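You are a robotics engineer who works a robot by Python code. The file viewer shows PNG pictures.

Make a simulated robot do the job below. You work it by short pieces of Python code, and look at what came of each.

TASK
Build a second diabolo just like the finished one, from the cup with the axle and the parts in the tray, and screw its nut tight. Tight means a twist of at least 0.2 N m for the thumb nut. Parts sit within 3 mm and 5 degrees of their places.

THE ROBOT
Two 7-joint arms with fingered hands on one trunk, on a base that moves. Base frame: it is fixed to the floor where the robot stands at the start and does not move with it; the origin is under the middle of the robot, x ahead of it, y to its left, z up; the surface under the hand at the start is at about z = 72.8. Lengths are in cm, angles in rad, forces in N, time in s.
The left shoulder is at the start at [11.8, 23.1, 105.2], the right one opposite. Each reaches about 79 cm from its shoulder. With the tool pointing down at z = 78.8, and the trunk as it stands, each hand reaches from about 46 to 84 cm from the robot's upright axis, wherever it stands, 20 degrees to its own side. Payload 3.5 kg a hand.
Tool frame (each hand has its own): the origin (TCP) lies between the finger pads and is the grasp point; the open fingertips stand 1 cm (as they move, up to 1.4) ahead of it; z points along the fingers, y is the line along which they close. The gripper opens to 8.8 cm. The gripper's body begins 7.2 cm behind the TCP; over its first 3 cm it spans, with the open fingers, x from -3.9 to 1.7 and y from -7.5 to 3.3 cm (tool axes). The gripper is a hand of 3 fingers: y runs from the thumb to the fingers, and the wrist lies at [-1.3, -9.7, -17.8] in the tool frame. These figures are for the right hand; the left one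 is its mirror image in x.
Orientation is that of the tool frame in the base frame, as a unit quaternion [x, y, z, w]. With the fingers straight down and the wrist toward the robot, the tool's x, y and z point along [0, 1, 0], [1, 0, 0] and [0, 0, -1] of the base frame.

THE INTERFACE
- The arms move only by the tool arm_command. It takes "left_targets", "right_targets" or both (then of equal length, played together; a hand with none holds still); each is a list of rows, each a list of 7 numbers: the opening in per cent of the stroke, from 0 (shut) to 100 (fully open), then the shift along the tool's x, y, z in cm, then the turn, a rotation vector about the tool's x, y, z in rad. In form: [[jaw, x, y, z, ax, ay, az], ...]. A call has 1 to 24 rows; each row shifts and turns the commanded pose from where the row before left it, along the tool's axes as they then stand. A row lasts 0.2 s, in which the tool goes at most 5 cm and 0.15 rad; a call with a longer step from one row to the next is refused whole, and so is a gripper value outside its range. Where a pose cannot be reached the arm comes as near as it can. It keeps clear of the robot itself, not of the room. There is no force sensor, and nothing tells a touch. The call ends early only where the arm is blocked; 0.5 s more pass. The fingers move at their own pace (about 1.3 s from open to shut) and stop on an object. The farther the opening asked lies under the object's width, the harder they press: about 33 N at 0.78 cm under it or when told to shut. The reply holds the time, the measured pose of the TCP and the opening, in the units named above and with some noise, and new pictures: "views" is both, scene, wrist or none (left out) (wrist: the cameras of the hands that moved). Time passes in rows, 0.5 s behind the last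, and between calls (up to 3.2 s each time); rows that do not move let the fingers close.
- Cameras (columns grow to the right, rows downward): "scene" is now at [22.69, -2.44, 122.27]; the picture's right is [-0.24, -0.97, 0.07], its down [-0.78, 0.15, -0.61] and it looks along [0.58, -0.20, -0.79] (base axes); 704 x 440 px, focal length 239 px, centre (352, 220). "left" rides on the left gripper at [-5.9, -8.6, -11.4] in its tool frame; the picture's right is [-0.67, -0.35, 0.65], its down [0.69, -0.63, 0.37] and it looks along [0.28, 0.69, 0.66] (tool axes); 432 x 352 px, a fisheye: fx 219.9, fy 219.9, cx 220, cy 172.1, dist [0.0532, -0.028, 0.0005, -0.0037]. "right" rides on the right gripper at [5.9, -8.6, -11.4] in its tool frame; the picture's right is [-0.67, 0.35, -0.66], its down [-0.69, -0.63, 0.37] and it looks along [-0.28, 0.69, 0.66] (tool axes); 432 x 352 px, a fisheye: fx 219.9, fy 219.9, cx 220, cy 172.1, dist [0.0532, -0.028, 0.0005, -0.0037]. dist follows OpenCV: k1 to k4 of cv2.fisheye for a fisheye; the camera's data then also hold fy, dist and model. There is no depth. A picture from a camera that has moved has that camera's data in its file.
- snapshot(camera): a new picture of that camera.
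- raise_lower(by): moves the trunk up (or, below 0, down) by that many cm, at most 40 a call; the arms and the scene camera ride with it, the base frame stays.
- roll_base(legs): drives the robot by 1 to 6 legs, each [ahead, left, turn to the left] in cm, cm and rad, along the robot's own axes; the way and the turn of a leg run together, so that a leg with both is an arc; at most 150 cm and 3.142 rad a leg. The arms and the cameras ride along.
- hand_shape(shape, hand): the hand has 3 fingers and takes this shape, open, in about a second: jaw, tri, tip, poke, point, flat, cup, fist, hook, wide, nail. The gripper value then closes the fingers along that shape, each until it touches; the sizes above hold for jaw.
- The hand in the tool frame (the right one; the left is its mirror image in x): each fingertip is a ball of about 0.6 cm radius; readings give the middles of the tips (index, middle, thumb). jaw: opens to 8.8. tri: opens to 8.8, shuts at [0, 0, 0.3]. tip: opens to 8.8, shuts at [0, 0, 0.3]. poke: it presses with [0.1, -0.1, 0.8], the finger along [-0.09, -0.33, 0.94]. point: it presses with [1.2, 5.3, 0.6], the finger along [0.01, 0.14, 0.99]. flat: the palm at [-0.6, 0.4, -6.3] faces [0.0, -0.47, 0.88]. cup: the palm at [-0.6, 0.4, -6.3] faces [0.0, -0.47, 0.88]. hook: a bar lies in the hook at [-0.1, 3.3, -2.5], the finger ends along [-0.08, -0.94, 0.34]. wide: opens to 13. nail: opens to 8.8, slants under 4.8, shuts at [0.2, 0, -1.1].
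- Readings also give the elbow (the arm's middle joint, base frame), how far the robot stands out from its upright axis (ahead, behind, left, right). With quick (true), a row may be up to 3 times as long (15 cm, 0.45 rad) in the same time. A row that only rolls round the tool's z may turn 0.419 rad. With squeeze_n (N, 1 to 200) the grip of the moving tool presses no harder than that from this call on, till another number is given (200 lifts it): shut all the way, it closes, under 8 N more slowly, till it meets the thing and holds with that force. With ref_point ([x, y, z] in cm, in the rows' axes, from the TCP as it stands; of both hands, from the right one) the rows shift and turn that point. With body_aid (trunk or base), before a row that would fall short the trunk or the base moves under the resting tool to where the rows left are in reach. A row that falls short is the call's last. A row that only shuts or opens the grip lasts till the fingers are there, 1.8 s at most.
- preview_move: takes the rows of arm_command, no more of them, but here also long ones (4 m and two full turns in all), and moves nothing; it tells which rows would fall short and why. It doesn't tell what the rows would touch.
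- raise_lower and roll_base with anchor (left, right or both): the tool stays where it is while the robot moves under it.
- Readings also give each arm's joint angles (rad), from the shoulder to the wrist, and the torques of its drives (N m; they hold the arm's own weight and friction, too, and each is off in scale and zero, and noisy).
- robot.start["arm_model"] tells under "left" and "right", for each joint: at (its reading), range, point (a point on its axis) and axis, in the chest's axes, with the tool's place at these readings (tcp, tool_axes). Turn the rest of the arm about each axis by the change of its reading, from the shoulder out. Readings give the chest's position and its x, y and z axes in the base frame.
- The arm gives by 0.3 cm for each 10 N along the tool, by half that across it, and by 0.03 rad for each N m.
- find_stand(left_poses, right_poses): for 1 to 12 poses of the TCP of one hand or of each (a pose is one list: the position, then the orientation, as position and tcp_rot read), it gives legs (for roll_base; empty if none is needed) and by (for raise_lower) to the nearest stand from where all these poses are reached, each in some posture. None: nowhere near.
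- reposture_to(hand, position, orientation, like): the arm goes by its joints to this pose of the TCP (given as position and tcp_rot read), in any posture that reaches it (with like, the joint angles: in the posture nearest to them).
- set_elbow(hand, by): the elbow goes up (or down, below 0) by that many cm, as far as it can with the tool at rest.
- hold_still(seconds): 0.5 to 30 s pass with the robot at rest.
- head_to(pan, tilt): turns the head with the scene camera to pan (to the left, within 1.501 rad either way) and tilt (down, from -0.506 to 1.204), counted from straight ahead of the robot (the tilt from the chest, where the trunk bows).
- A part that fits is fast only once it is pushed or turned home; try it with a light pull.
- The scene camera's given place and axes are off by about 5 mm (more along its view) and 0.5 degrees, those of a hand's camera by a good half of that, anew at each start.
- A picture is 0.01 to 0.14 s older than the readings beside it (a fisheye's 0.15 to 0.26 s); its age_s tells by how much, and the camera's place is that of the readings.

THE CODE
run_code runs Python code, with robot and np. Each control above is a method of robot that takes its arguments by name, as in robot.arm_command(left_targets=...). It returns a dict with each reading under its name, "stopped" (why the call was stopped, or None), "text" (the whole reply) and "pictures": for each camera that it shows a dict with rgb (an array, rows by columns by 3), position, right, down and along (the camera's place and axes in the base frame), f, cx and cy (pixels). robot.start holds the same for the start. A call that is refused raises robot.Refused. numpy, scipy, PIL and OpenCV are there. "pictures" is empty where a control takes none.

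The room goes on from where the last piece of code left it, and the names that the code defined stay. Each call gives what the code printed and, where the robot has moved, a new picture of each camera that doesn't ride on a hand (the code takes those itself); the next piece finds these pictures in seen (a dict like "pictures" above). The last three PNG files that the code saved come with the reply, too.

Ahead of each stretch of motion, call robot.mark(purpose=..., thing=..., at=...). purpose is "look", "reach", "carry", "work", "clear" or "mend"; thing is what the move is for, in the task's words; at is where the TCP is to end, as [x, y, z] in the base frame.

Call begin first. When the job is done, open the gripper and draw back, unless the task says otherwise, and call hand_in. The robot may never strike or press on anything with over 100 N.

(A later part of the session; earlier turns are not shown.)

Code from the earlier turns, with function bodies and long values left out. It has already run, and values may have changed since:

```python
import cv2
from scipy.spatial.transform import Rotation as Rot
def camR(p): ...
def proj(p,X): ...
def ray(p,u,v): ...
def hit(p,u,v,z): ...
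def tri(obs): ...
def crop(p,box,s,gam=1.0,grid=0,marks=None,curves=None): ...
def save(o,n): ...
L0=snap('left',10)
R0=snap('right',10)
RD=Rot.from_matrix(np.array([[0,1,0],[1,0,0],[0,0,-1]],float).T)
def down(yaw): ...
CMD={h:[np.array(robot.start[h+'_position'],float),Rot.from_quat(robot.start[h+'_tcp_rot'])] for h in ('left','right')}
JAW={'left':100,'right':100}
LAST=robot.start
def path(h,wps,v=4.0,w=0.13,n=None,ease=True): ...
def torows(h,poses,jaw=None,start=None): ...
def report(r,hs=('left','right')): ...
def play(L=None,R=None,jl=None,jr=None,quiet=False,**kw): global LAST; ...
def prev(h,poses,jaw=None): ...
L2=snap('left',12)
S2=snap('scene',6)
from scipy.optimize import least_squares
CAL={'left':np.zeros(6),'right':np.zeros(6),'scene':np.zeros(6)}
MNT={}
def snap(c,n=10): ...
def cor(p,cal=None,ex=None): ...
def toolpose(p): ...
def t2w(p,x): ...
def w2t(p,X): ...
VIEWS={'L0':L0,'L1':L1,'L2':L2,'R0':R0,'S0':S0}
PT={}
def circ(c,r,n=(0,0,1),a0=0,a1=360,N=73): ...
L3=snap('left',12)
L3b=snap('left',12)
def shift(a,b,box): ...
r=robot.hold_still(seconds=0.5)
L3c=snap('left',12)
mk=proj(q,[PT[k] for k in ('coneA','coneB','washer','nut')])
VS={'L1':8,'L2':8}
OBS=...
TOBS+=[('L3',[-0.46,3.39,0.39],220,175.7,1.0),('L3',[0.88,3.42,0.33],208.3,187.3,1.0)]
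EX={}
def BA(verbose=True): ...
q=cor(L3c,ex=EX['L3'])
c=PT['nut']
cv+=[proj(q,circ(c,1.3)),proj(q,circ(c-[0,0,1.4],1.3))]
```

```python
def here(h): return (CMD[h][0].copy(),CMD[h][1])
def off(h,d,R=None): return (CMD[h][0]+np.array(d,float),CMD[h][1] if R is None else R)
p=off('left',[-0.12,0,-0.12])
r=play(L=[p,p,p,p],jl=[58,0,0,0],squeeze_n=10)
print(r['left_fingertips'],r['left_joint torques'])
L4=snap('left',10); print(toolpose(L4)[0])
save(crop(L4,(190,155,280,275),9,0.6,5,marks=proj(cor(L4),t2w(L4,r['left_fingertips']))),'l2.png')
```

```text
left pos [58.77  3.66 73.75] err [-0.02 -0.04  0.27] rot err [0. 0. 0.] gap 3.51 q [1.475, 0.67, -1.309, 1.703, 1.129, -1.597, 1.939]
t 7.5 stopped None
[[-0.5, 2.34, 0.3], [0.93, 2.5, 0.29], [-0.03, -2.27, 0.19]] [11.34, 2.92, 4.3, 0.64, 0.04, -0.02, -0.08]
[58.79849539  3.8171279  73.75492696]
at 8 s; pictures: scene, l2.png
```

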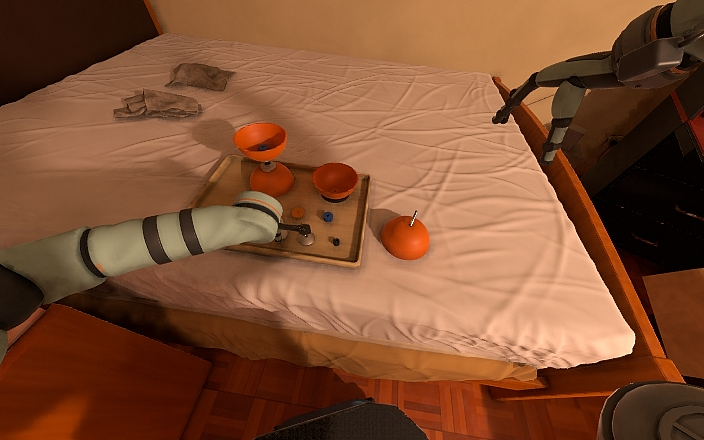

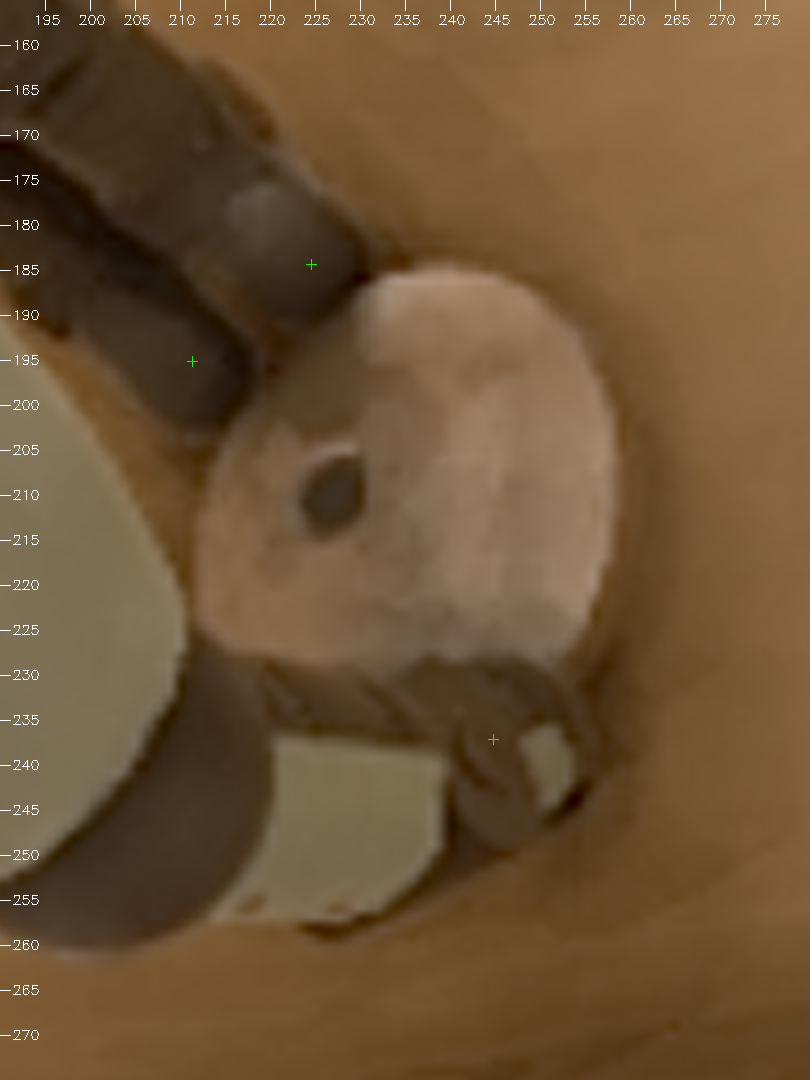

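```python
robot.mark(purpose='carry',thing='hub cone',at=[58.8,3.7,76.5])
ps=[off('left',[0,0,z]) for z in (0.4,1.2,2.2,3.0,3.0)]
r=play(L=ps,jl=0)
print(r['left_fingertips'],r['left_joint torques'])
L5=snap('left',10); print(toolpose(L5)[0])
save(crop(L5,(170,145,310,285),7,0.6,5,marks=proj(cor(L5),t2w(L5,r['left_fingertips']))),'l2.png')
```

```text
left pos [58.74  3.69 76.66] err [-0.05 -0.01  0.18] rot err [0.001 0.001 0.   ] gap 0.88 q [1.518, 0.696, -1.279, 1.745, 1.21, -1.656, 1.95]
t 9.0 stopped None
[[-0.59, 1.1, 0.43], [0.9, 1.22, 0.46], [0.1, -1.14, 0.25]] [13.37, 3.28, 6.05, 1.07, -0.46, -0.09, 0.02]
[58.73014322  3.93052941 76.63038205]
at 9 s; pictures: scene, l2.png
```

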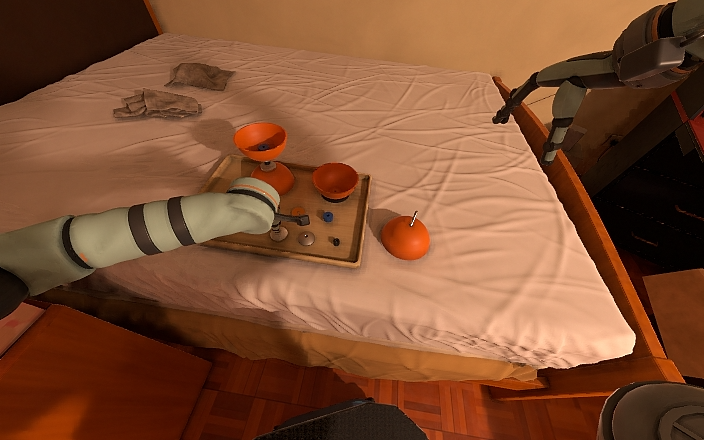

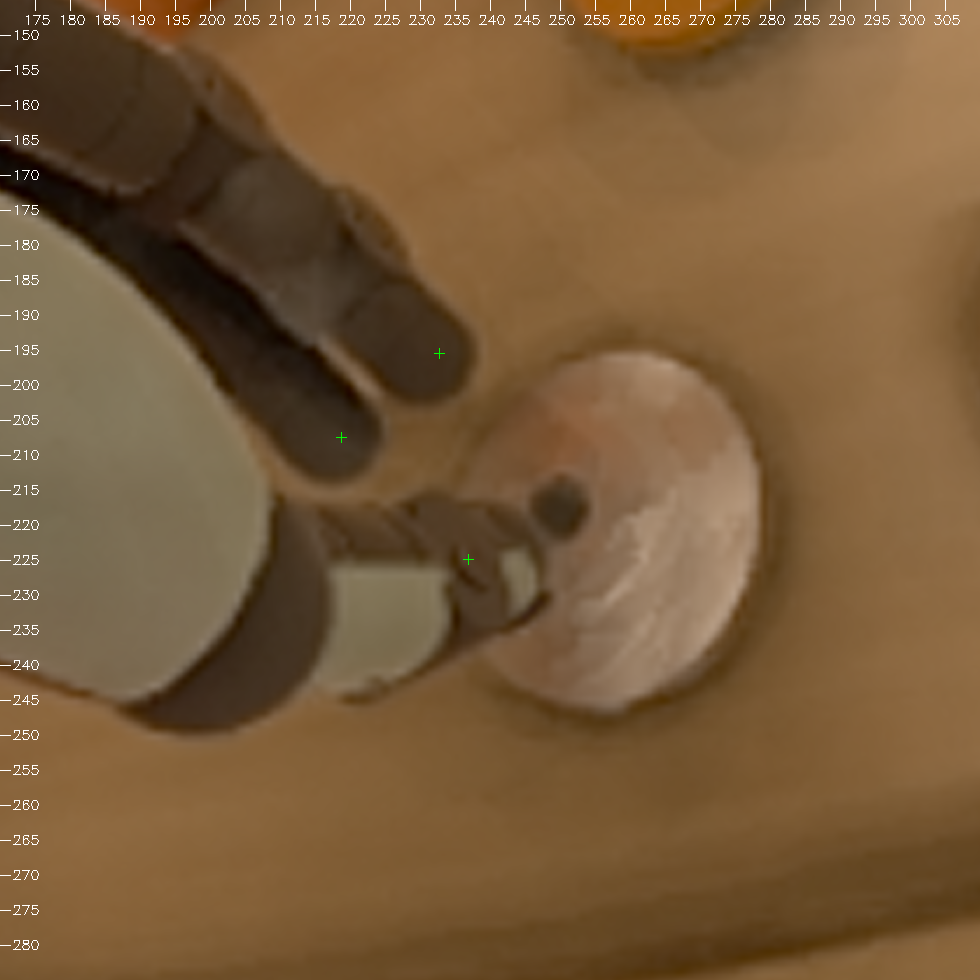

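```python
robot.mark(purpose='mend',thing='hub cone',at=[58.8,3.7,73.5])
r=robot.hand_shape(shape='nail',hand='left'); print(r['left_fingertips'],r['left_finger_gap']); JAW['left']=100
r=play(L=[here('left')]*2,jl=54)
print(r['left_fingertips'],r['left_joint torques'])
L6=snap('left',10); print(toolpose(L6)[0]); R6=snap('right',10)
save(crop(L6,(150,125,310,285),6,0.6,5,marks=proj(cor(L6),t2w(L6,r['left_fingertips']))),'l2.png')
save(crop(R6,(0,20,80,120),10,0.6,5),'r.png')
```

```text
[[-0.15, 4.44, 0.33], [0.67, -0.43, -3.91], [0.03, -4.78, 0.27]] 7.87
left pos [58.74  3.69 76.64] err [-0.05 -0.01  0.16] rot err [0.001 0.001 0.   ] gap 4.63 q [1.517, 0.696, -1.279, 1.745, 1.21, -1.656, 1.95]
t 11.7 stopped None
[[-0.09, 2.68, -0.91], [0.73, -0.26, -4.14], [-0.07, -2.84, -1.1]] [13.46, 3.34, 6.13, 1.14, -0.42, -0.11, 0.01]
[58.73872521  3.93065484 76.60937734]
at 12 s; pictures: scene, l2.png, r.png
```

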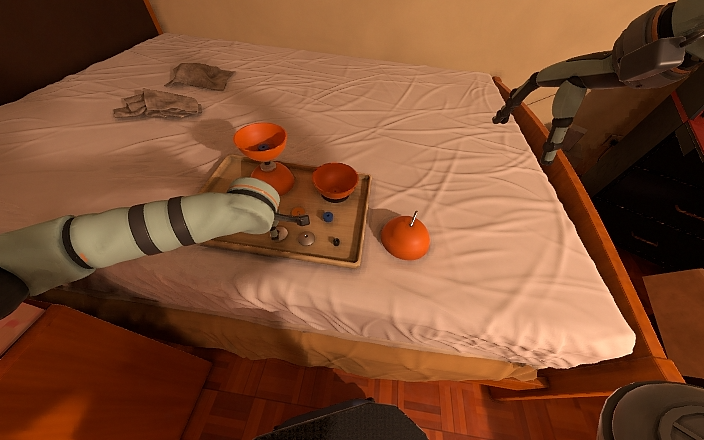

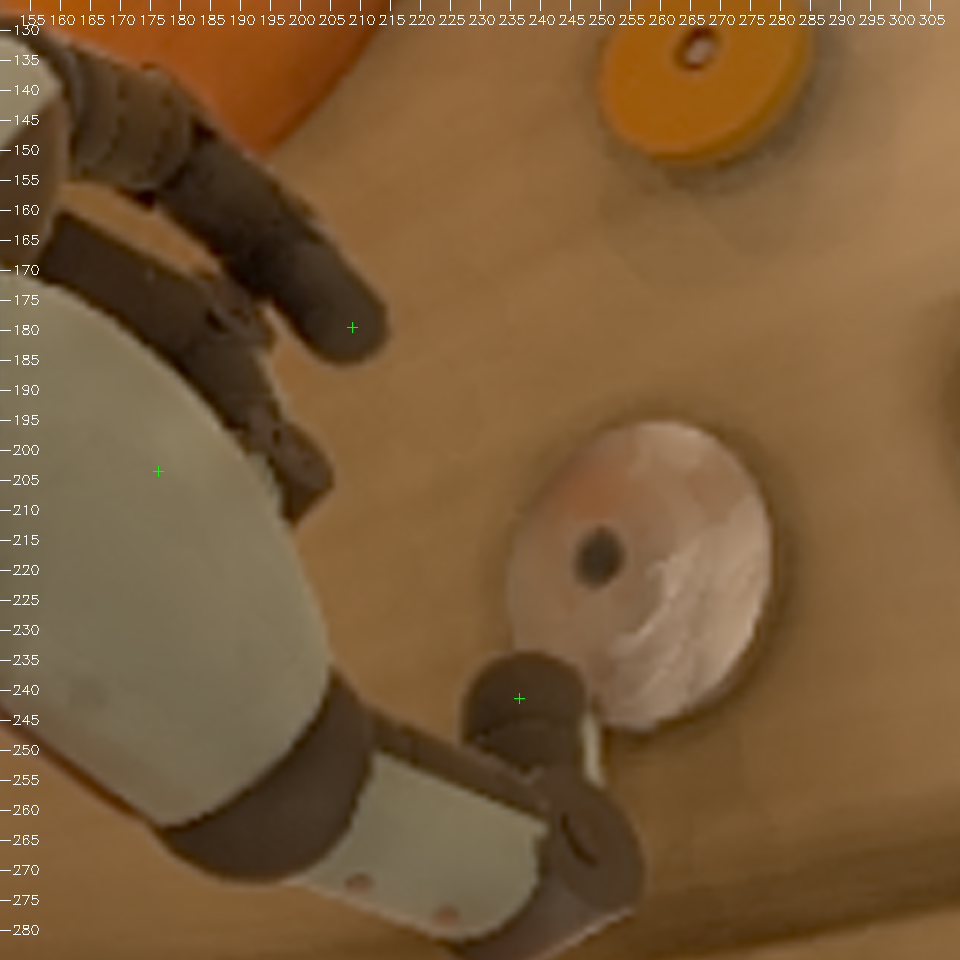

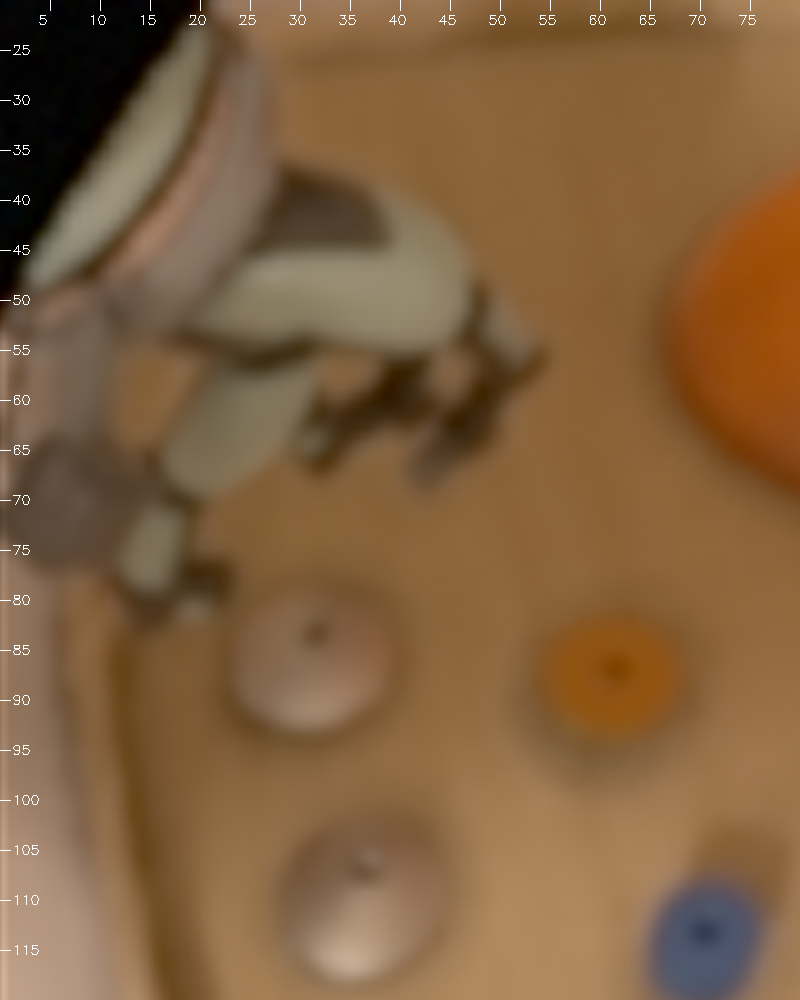

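```python
from scipy.ndimage import map_coordinates, gaussian_filter1d
def edges(p,curve,rng=2.5,minc=3.0,ch=None):
    im=p['rgb'] if ch is None else ch
    if im.ndim==2: im=im[...,None]
    c=np.array(curve); t=np.gradient(c,axis=0); t/=np.linalg.norm(t,axis=1)[:,None]+1e-9; n=np.stack([t[:,1],-t[:,0]],1)
    s=np.arange(-rng-1,rng+1.01,0.125); XY=c[:,None,:]+n[:,None,:]*s[None,:,None]
    pr=np.stack([map_coordinates(im[...,k],[XY[...,1],XY[...,0]],order=3,mode='nearest') for k in range(im.shape[2])],-1)
    g=np.linalg.norm(gaussian_filter1d(pr,3,axis=1,order=1),axis=-1)*8
    g[:,np.abs(s)>rng]=0; i=g.argmax(1); m=g.max(1); ok=(m>minc)&(np.abs(s[i])<rng-0.1)
    ok&=(c[:,0]>2)&(c[:,0]<im.shape[1]-3)&(c[:,1]>2)&(c[:,1]<im.shape[0]-3)
    return c+n*s[i][:,None],n,ok
def fitcurves(model,x0,prior,rngs=(3,2,1.5),minc=3.0,sig=0.5):
    """model(x)-> list of (picture, 2D curve, mask or None)"""
    x=np.array(x0,float); x0=x.copy()
    for rg in rngs:
        E=[]
        for p,c,mk in model(x):
            e,n,ok=edges(p,c,rg,minc); E.append((e,n,ok if mk is None else ok&mk))
        def f(y):
            return np.concatenate([((c-e)*n).sum(1)[ok]/sig for (p,c,mk),(e,n,ok) in zip(model(y),E)]+[(y-x0)/np.array(prior)])
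        s=least_squares(f,x,loss='soft_l1',x_scale=np.array(prior)); x=s.x
    res=f(x)[:-len(x)]*sig
    return x,float(np.sqrt(np.mean(res**2))),len(res)
def sil(q,c,r,h,n=(0,0,1),N=73,r2=None):
    """outline of a short cylinder whose top centre is c: far half of the top, near half of the bottom"""
    n=np.array(n,float);n/=np.linalg.norm(n)
    A=circ(c,r,n,N=N);B=circ(np.array(c)-h*n,r if r2 is None else r2,n,N=N)
    vis=((A-c)*(q['position']-A)).sum(1)>0
    if (q['position']-c)@n<0: vis=~vis
    return proj(q,np.where(vis[:,None],B,A))
def shiftcam(q,d):
    q=dict(q); q['position']=q['position']+np.array(d); return q
def m_known(p):
    q0=cor(p)
    def m(x):
        q=shiftcam(q0,x[:3])
        return [(p,sil(q,PT['washer'],1.7,0.48),None),(p,sil(q,PT['nut'],1.3,1.33),None),(p,sil(q,PT['coneB']-[0,0,.8],2.09,0.4),None)]
    return m
for nm,p in (('L0',L0),('L2',L2),('L3c',L3c),('L4',L4),('L5',L5),('L6',L6)):
    x,e,n=fitcurves(m_known(p),[0,0,0],[.5]*3); print(nm,x.round(3),round(e,2),n,(toolpose(p)[0]+x).round(2))
q=shiftcam(cor(L6),x); cA=hit(q,249.6,217.7,73.97); print(cA)
save(crop(L6,(225,60,385,250),6,0.8,5,curves=[c for _,c,_ in m_known(L6)(x)]+[sil(q,cA-[0,0,.8],2.09,.4)]),'l.png')
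```

```text
L0 [-0.169 -0.032  0.093] 0.49 213 [ 46.45   3.82 101.12]
L2 [-0.156 -0.038  0.015] 0.44 205 [58.23  3.55 78.26]
L3c [-0.057  0.035  0.05 ] 0.48 204 [58.98  3.78 73.83]
L4 [-0.008 -0.102  0.106] 0.51 204 [58.79  3.71 73.86]
L5 [ 0.044 -0.18   0.093] 0.45 205 [58.77  3.75 76.72]
L6 [ 0.035 -0.182  0.096] 0.44 205 [58.77  3.75 76.71]
[58.93988092  3.81535532 73.97      ]
at 12 s; pictures: l.png
```

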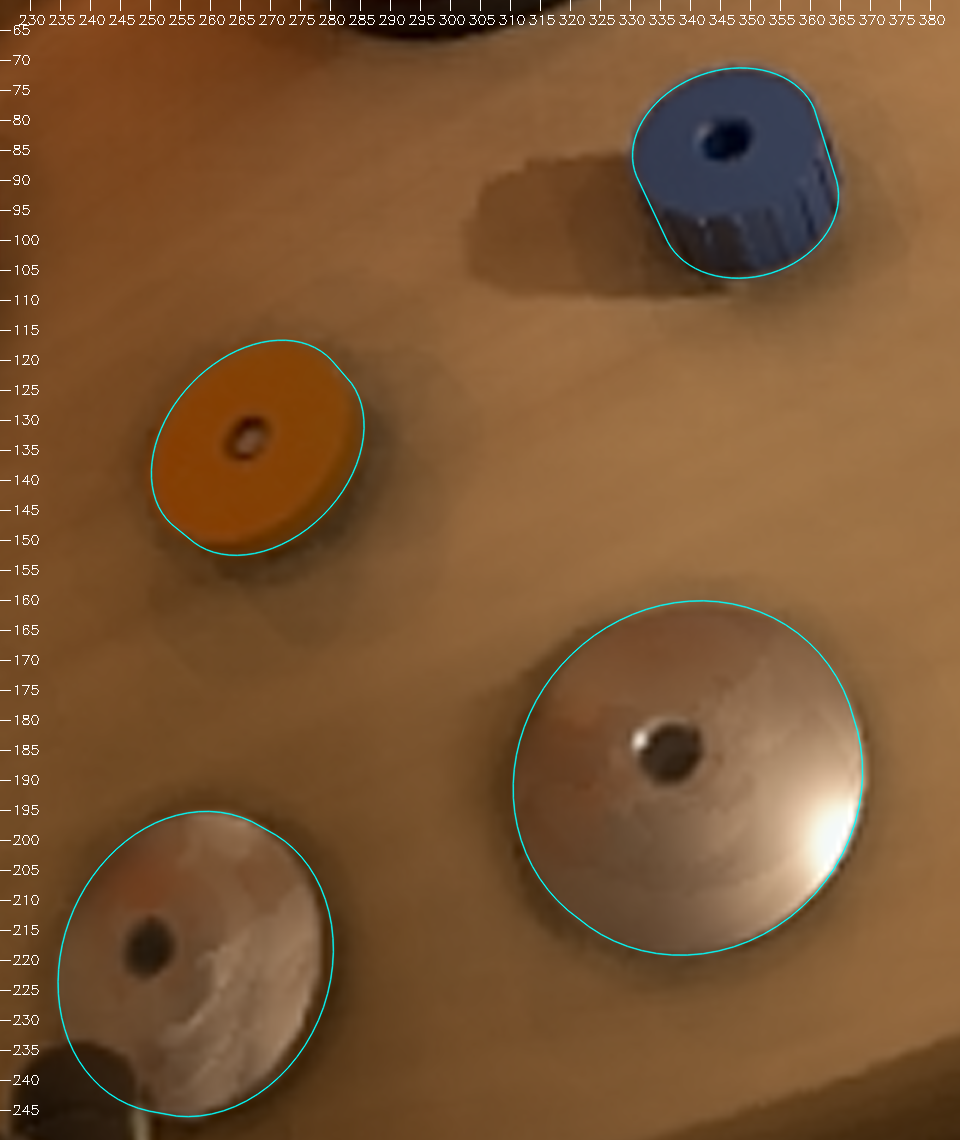

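```python
_snap2=snap
def snap(c,n=10):
    p=_snap2(c,n)
    if c!='scene': p['cmd']=here(c); p['read']=(np.array(LAST[c+'_position']),Rot.from_quat(LAST[c+'_tcp_rot'])); p['tips']=np.array(LAST[c+'_fingertips'])
    return p
ps=path('left',[((59.02,3.83,73.1),down(0))],v=1.3); ps+=[ps[-1]]
r=play(L=ps,jl=59)
print(r['left_fingertips'],r['left_joint torques'])
L7=snap('left',10)
x,e,n=fitcurves(m_known(L7),[0,0,0],[.5]*3); print(x.round(3),round(e,2),n,(toolpose(L7)[0]+x).round(2))
q=shiftcam(cor(L7),x)
save(crop(L7,(170,145,300,290),7,0.6,5,marks=proj(cor(L7),t2w(L7,r['left_fingertips'])),curves=[sil(q,cA-[0,0,.8],2.09,.4)]),'l2.png')
print(toolpose(L7)[1].inv().apply(cA-toolpose(L7)[0]-x))
```

```text
left pos [58.94  3.86 73.24] err [-0.08  0.03  0.14] rot err [0.    0.003 0.   ] gap 5.12 q [1.466, 0.665, -1.316, 1.684, 1.115, -1.576, 1.929]
t 12.9 stopped None
[[-0.04, 3.09, -0.74], [0.62, -0.29, -4.05], [0.02, -3.28, -0.91]] [13.38, 3.29, 6.11, 1.7, -0.49, -0.11, 0.04]
[-0.086 -0.02   0.16 ] 0.54 205 [58.98  3.84 73.37]
[-0.02820515 -0.03735394 -0.60206907]
at 13 s; pictures: scene, l2.png
```

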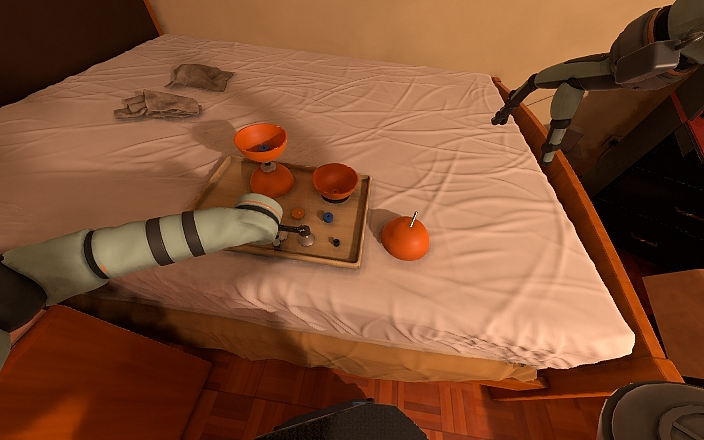

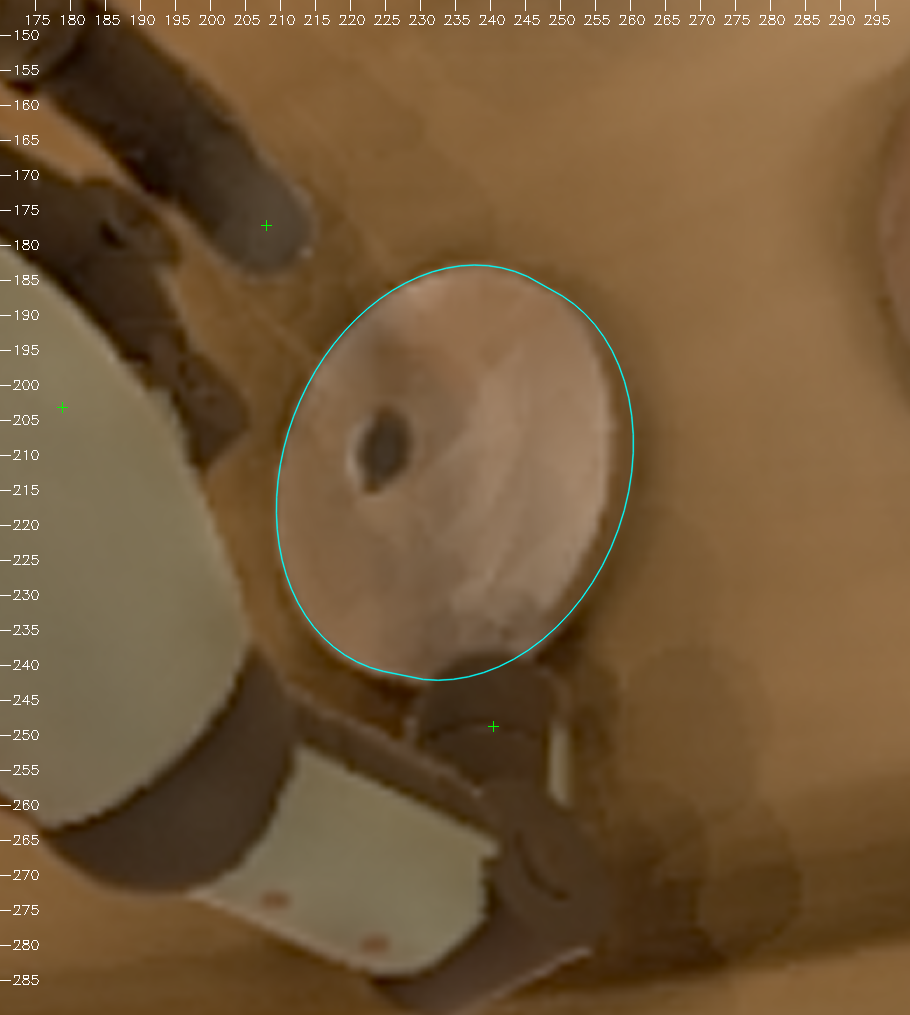

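```python
b=np.array([59.04,3.83,0])
ps=[(b+[0,0,z],down(0)) for z in (72.5,72.1,72.0,72.0)]
r=play(L=ps,jl=[57,56,56,0],squeeze_n=5)
print(r['left_fingertips'],r['left_joint torques'])
L8=snap('left',10)
x,e,n=fitcurves(m_known(L8),[0,0,0],[.5]*3); print(x.round(3),round(e,2),n,(toolpose(L8)[0]+x).round(2))
q=shiftcam(cor(L8),x)
save(crop(L8,(170,145,300,290),7,0.6,5,marks=proj(cor(L8),t2w(L8,r['left_fingertips'])),curves=[sil(q,cA-[0,0,.8],2.09,.4)]),'l2.png')
```

```text
left pos [58.92  3.81 72.34] err [-0.12 -0.02  0.34] rot err [0. 0. 0.] gap 3.93 q [1.45, 0.654, -1.321, 1.669, 1.087, -1.555, 1.922]
t 14.3 stopped None
[[-0.08, 2.46, -1.08], [0.62, -0.29, -4.05], [-0.02, -2.72, -1.13]] [10.27, 3.23, 3.93, 1.04, 0.04, 0.0, 0.0]
[-0.173 -0.092 -0.106] 0.57 208 [59.07  3.82 72.37]
at 14 s; pictures: scene, l2.png
```

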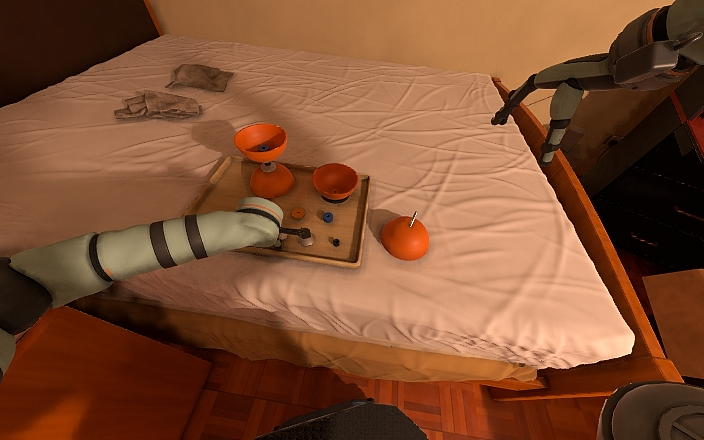

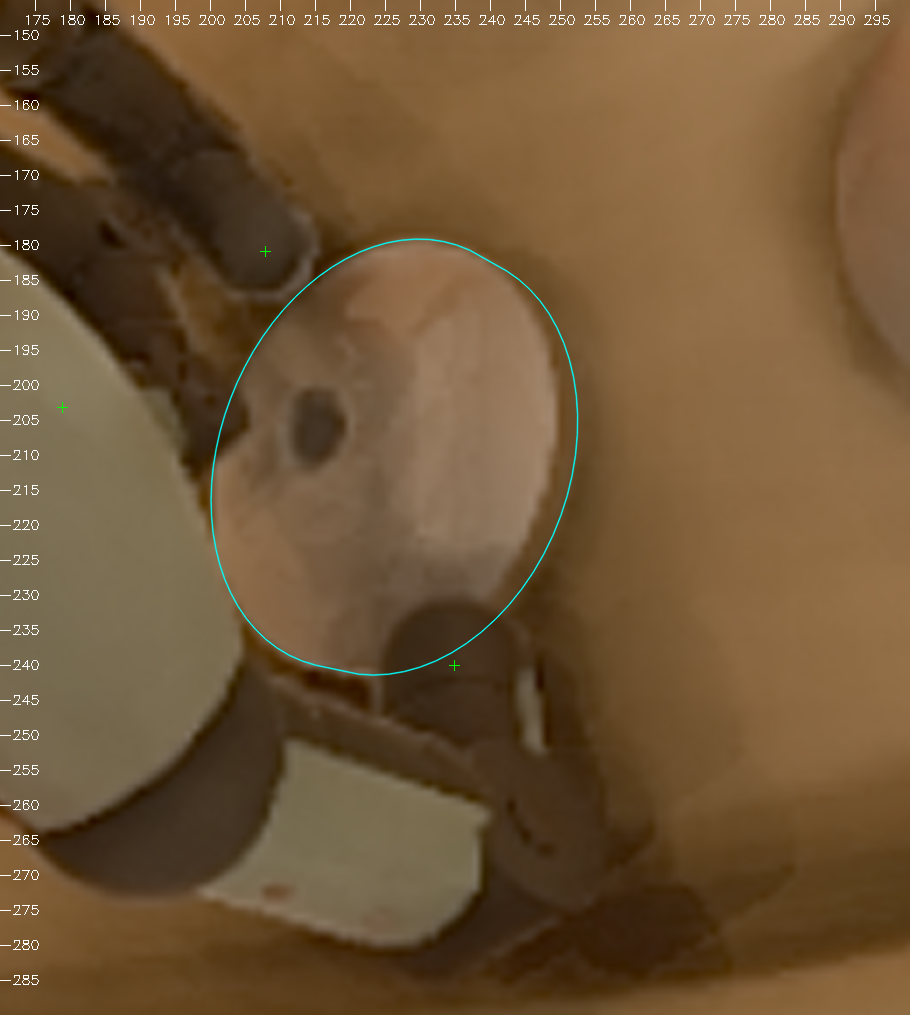

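```python
robot.mark(purpose='carry',thing='hub cone',at=[59.0,3.8,75.5])
ps=[off('left',[0,0,z]) for z in (0.5,1.2,2.0,2.8,3.5,3.5)]
r=play(L=ps,jl=0)
print(r['left_fingertips'],r['left_joint torques'])
L9=snap('left',10); R9=snap('right',10)
save(crop(L9,(170,145,300,290),7,0.6,5,marks=proj(cor(L9),t2w(L9,r['left_fingertips']))),'l2.png')
save(crop(R9,(0,20,80,120),10,0.6,5),'r.png')
```

```text
left pos [58.98  3.88 75.55] err [-0.06  0.05  0.05] rot err [0.001 0.001 0.   ] gap 3.53 q [1.497, 0.686, -1.288, 1.721, 1.176, -1.627, 1.936]
t 16.0 stopped None
[[-0.11, 2.26, -0.98], [0.7, -0.32, -4.69], [-0.13, -2.49, -1.07]] [14.01, 3.82, 6.18, 1.45, -0.37, -0.1, 0.0]
at 16 s; pictures: scene, l2.png, r.png
```

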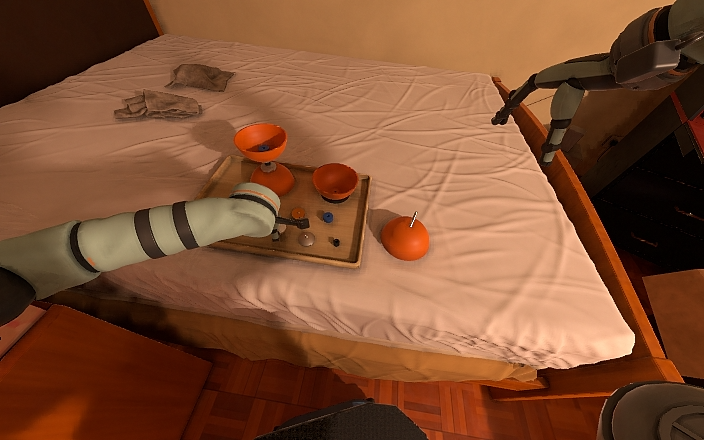

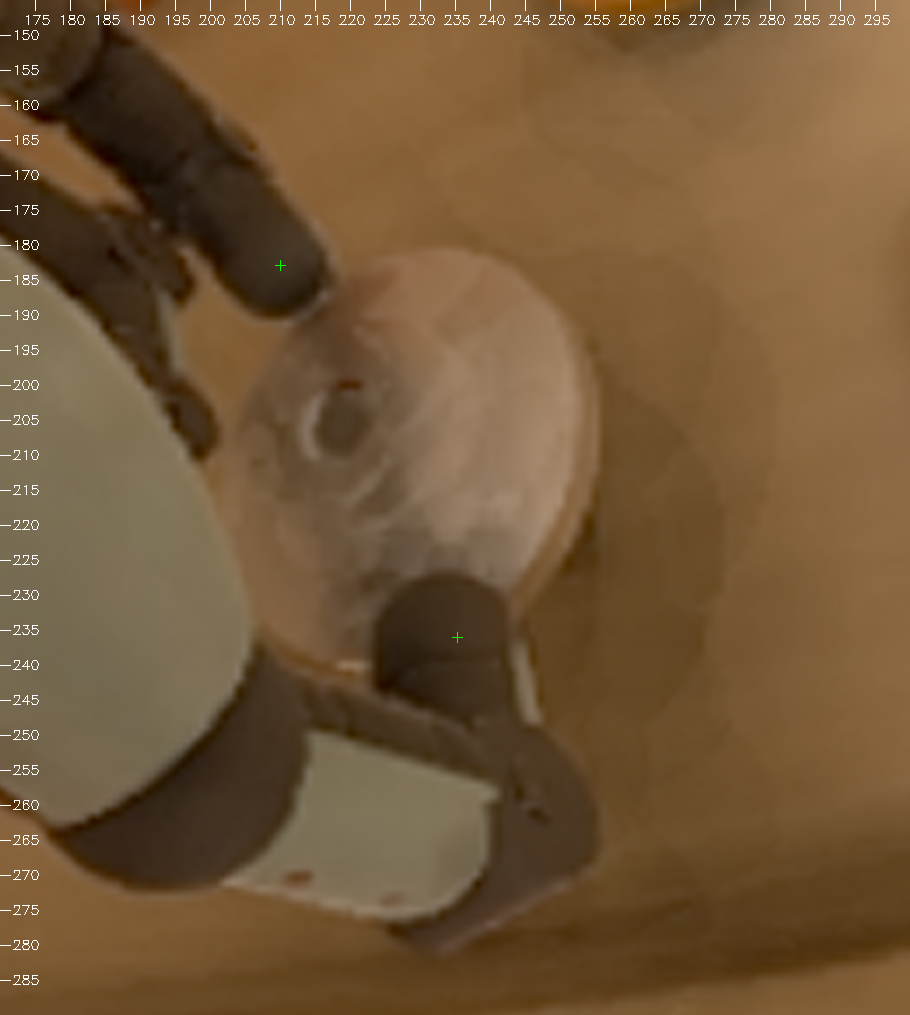

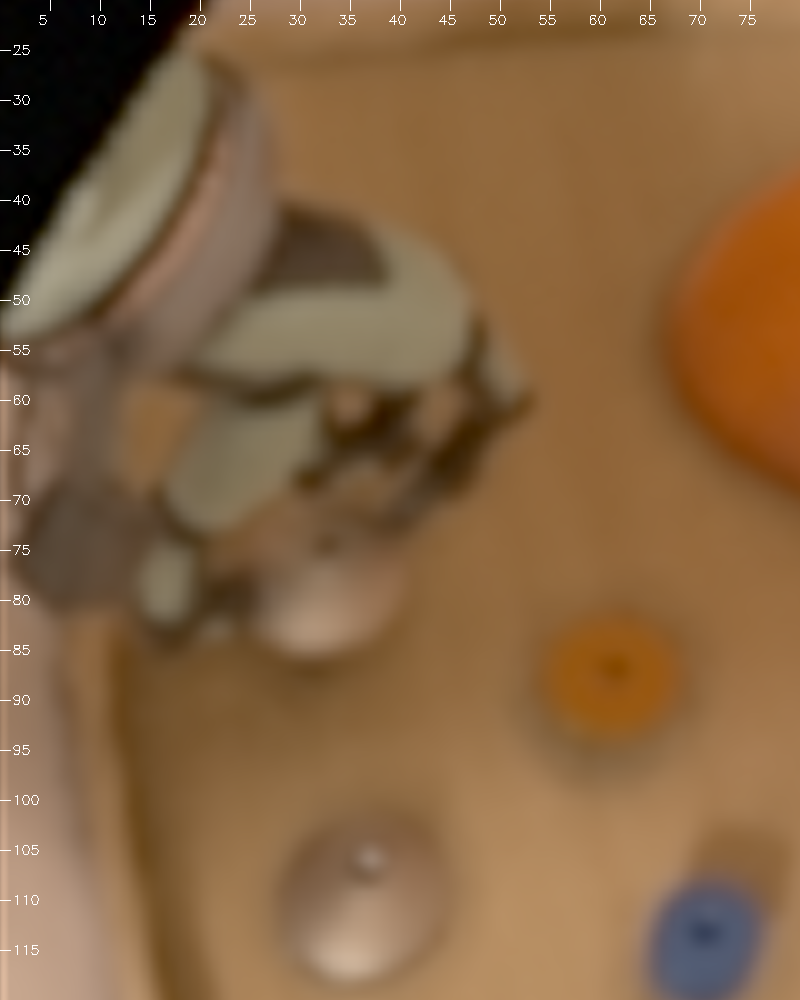

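```python
def toolcam(p):
    """corrected camera expressed in the tool frame"""
    q=cor(p); t,T=toolpose(p); q=dict(q); q['position']=T.inv().apply(q['position']-t)
    for k in ('right','down','along'): q[k]=T.inv().apply(q[k])
    return q
def nrm(a,b,s=-1): 
    n=np.array([a,b,s],float); return n/np.linalg.norm(n)
def cone_curves(q,x,R=2.09):
    n=nrm(x[3],x[4]); c=np.array(x[:3])   # c: centre of the rim's upper edge
    return [proj(q,circ(c,R,n)),proj(q,circ(c-0.4*n,R,n)),proj(q,circ(c+0.8*n,0.4,n,N=25))]
qt=toolcam(L9)
x=np.array([-0.05,-0.1,-0.6,0,0])
save(crop(L9,(190,165,270,255),11,0.6,5,curves=cone_curves(qt,x)),'l2.png')
ax=PT['axtip']
for yaw in (-30,-45,-60,-75,-90):
    for z in (77,88):
        ps=[(np.array([ax[0],ax[1],z]),down(yaw))]
        print(yaw,z,prev('left',ps)['text'][:200].replace('\n',' | '))
for uv in ((100,300),(300,335),(400,350),(540,365),(540,385),(300,365),(350,400),(630,345),(680,380)):
    print(uv,hit(cor(S2),*uv,72).round(1),hit(cor(S2),*uv,30).round(1))
```

```text
-30 77 every row is in reach | left fingertips at the last pose, as now bent (base frame): [[53.8, -28.9, 78.1], [51.9, -26.9, 81.8], [49.6, -26.5, 78.2]]
-30 88 left hand would fall short: row 1 (row 1: the arm would meet the robot's body; short by 0.6 cm and 0.017 rad; no clear posture reaches the last pose from here; it does with the base 10.0 cm ahead and 
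-45 77 every row is in reach | left fingertips at the last pose, as now bent (base frame): [[53.4, -29.3, 78.1], [52.1, -26.9, 81.8], [50.0, -25.9, 78.2]]
-45 88 every row is in reach | left fingertips at the last pose, as now bent (base frame): [[53.4, -29.3, 89.1], [52.1, -26.9, 92.8], [50.0, -25.9, 89.2]]
-60 77 every row is in reach | left fingertips at the last pose, as now bent (base frame): [[52.9, -29.7, 78.1], [52.3, -27.0, 81.8], [50.5, -25.5, 78.2]]
-60 88 every row is in reach | left fingertips at the last pose, as now bent (base frame): [[52.9, -29.7, 89.1], [52.3, -27.0, 92.8], [50.5, -25.5, 89.2]]
-75 77 every row is in reach | left fingertips at the last pose, as now bent (base frame): [[52.3, -29.9, 78.1], [52.4, -27.2, 81.8], [51.1, -25.2, 78.2]]
-75 88 every row is in reach | left fingertips at the last pose, as now bent (base frame): [[52.3, -29.9, 89.1], [52.4, -27.2, 92.8], [51.1, -25.2, 89.2]]
-90 77 left hand would fall short: row 1 (row 1: the arm would meet the robot's body; short by 0.7 cm and 0.035 rad; the last pose is in reach with the trunk moved by -10.0 cm; with body_aid the robot looks 
-90 88 left hand would fall short: row 1 (row 1: the arm would meet the robot's body; short by 0.5 cm and 0.017 rad; no clear posture reaches the last pose from here; it does with the base 10.0 cm ahead and 
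(100, 300) [50.1 39.5 72. ] [73.1 73.8 30. ]
(300, 335) [34.6  1.4 72. ] [44.8  4.5 30. ]
(400, 350) [ 27.5 -16.9  72. ] [ 32.  -28.8  30. ]
(540, 365) [ 18.8 -42.7  72. ] [ 16.  -75.9  30. ]
(540, 385) [ 16.  -40.4  72. ] [ 11.1 -71.6  30. ]
(300, 365) [29.5  2.  72. ] [35.6  5.6 30. ]
(350, 400) [22.4 -5.7 72. ] [22.6 -8.4 30. ]
(630, 345) [ 17.2 -64.5  72. ] [  13.2 -115.5   30. ]
(680, 380) [ 10.  -68.6  72. ] [   0. -123.   30.]
at 16 s; pictures: scene, l2.png
```

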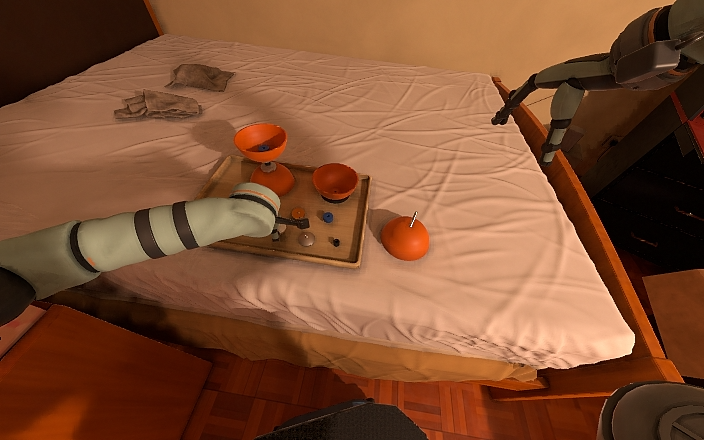

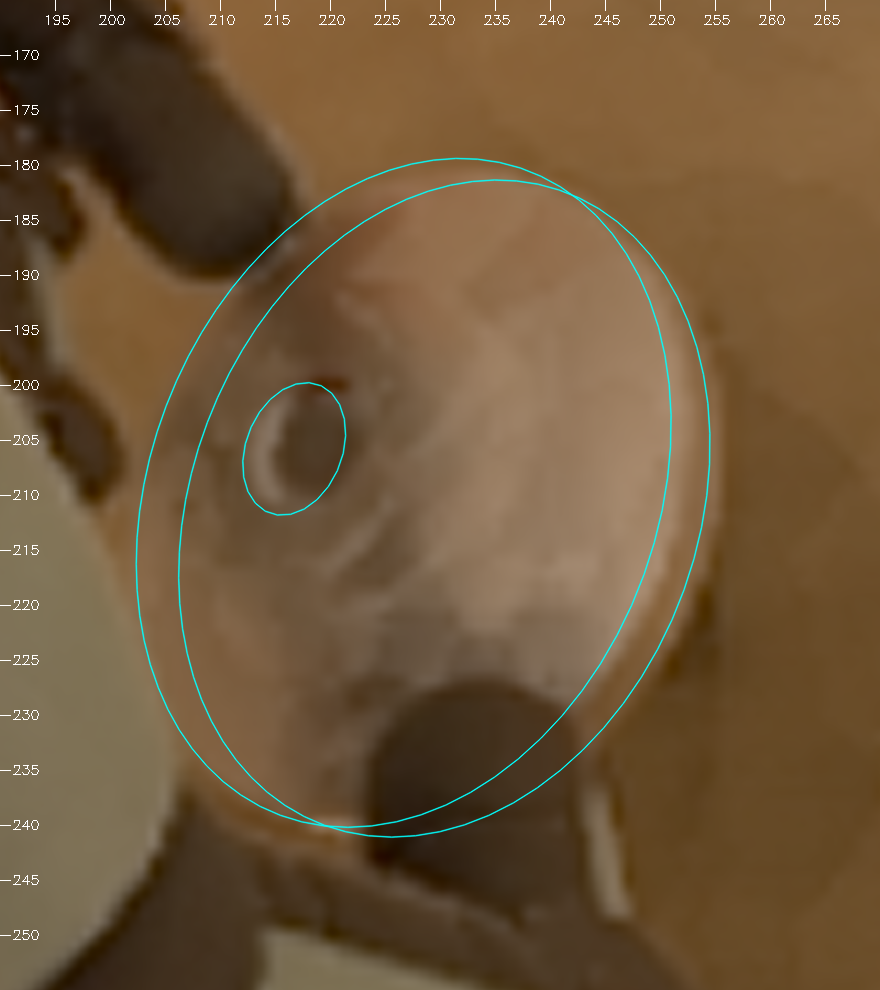

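```python
def ori(yaw,pitch=0,roll=0):
    return Rot.from_euler('z',yaw,degrees=True)*Rot.from_euler('y',-pitch,degrees=True)*Rot.from_euler('x',roll,degrees=True)*RD
def fakecam(h,pose):
    t,T=pose; m,M=MNT[h]; R=T.as_matrix()@M
    p=dict(L0 if h=='left' else R0); p['position']=np.array(t)+T.apply(m); p['right'],p['down'],p['along']=R.T; return cor(p)
def bycam(h,C,R): return (np.array(C)-R.apply(MNT[h][0]),R)
ax=PT['axtip']
for yaw,pitch,az,d,z in ((55,20,250,19,88),(50,20,250,19,88),(45,25,245,20,88),(40,20,240,20,88.5)):
    R=ori(yaw,pitch); C=[ax[0]+d*np.cos(np.radians(az)),ax[1]+d*np.sin(np.radians(az)),z]
    pose=bycam('right',C,R); q=fakecam('right',pose)
    tips=pose[0]+R.apply([[0.5,5,0.2],[0,-5,0.1],[-1.3,-9.7,-17.8],[0,3.3,-7.2]])
    print(yaw,pitch,pose[0].round(1),proj(q,[ax,ax+[0,0,4],ax-[0,0,5.5]]).round(0).tolist(),tips.round(1).tolist(),np.hypot(*(tips[:,:2]-ax[:2]).T).round(1))
    print(prev('right',path('right',[pose]))['text'][:150])
```

```text
55 20 [ 57.1 -39.1  80.2] [[157.0, 63.0], [192.0, 28.0], [119.0, 108.0]] [[59.4, -34.9, 81.8], [54.4, -42.9, 78.4], [49.4, -52.3, 93.6], [57.5, -38.6, 88.1]] [10.4 15.5 24.7 12.2]
every row is in reach
right fingertips at the last pose, as now bent (base frame): [[59.2, -35.0, 81.9], [60.4, -35.7, 81.8], [54.3, -42.9, 78.6]]
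50 20 [ 57.6 -40.2  80.2] [[142.0, 50.0], [177.0, 14.0], [105.0, 97.0]] [[60.3, -36.2, 81.8], [54.6, -43.7, 78.4], [48.8, -52.6, 93.6], [58.0, -39.7, 88.1]] [11.9 16.3 25.1 13.5]
every row is in reach
right fingertips at the last pose, as now bent (base frame): [[60.1, -36.2, 81.9], [61.2, -37.0, 81.8], [54.5, -43.7, 78.6]]
45 25 [ 56.5 -41.1  81.3] [[130.0, 62.0], [163.0, 27.0], [94.0, 107.0]] [[59.4, -37.5, 83.2], [53.3, -44.2, 79.1], [45.9, -53.5, 93.3], [56.5, -41.1, 89.2]] [12.3 16.6 26.5 14.2]
every row is in reach
right fingertips at the last pose, as now bent (base frame): [[59.2, -37.5, 83.4], [60.3, -38.4, 83.3], [53.2, -44.2, 79.3]]
40 20 [ 54.9 -41.8  80.7] [[141.0, 52.0], [173.0, 17.0], [106.0, 97.0]] [[58.2, -38.4, 82.3], [51.3, -44.8, 78.9], [44.0, -52.6, 94.1], [55.3, -41.4, 88.6]] [12.4 17.1 26.1 14.2]
every row is in reach
right fingertips at the last pose, as now bent (base frame): [[58.0, -38.4, 82.4], [58.9, -39.4, 82.3], [51.1, -44.8, 79.1]]
at 16 s; pictures: scene
```

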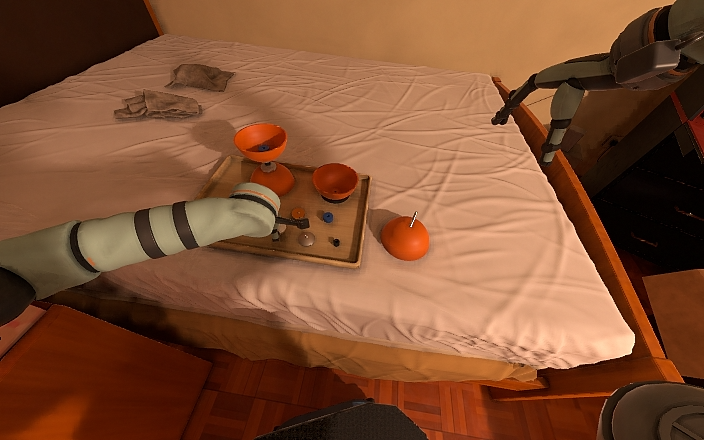

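```python
R=ori(52,22); C=[ax[0]+19.5*np.cos(np.radians(250)),ax[1]+19.5*np.sin(np.radians(250)),88]
OBSR=bycam('right',C,R); print(OBSR[0])
YL=-55
pr=path('right',[((52,-41,95),ori(25,10)),OBSR],v=3.6)
tL=np.array([ax[0],ax[1],86.5])
pl=path('left',[((58.3,-1,83.5),down(-12)),((55,-15,87.5),down(-35)),(tL,down(YL))],v=3.2,w=0.1)
print(len(pl),len(pr)); print(prev('left',pl)['text'][:200]); print(prev('right',pr)['text'][:200])
robot.mark(purpose='carry',thing='hub cone',at=tL.tolist())
r=play(L=pl+[pl[-1]]*2,R=pr,jl=0,jr=np.linspace(100,60,len(pr)))
LA=snap('left',12); RA=snap('right',12)
save(crop(LA,(0,0,432,352),3,0.7,20),'l.png'); save(crop(RA,(0,0,432,352),3,0.7,20),'r.png')
```

```text
[ 57.40485034 -40.00337809  80.65172076]
13 10
every row is in reach
left fingertips at the last pose, as now bent (base frame): [[53.1, -29.5, 87.6], [52.2, -27.0, 91.3], [50.3, -25.6, 87.7]]
every row is in reach
right fingertips at the last pose, as now bent (base frame): [[59.7, -36.0, 82.5], [60.9, -36.8, 82.4], [54.4, -43.6, 78.8]]
left pos [ 51.94 -27.6   86.56] err [0.05 0.1  0.06] rot err [-0.003  0.001  0.   ] gap 3.5 q [1.88, -0.04, -1.122, 0.958, 1.477, -1.257, 0.806]
right pos [ 57.3  -40.07  80.92] err [-0.1  -0.07  0.27] rot err [ 0.001 -0.001  0.003] gap 5.37 q [0.705, 1.504, -0.614, 1.421, 2.845, -0.949, -1.121]
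t 19.8 stopped None
at 20 s; pictures: scene, l.png, r.png
```

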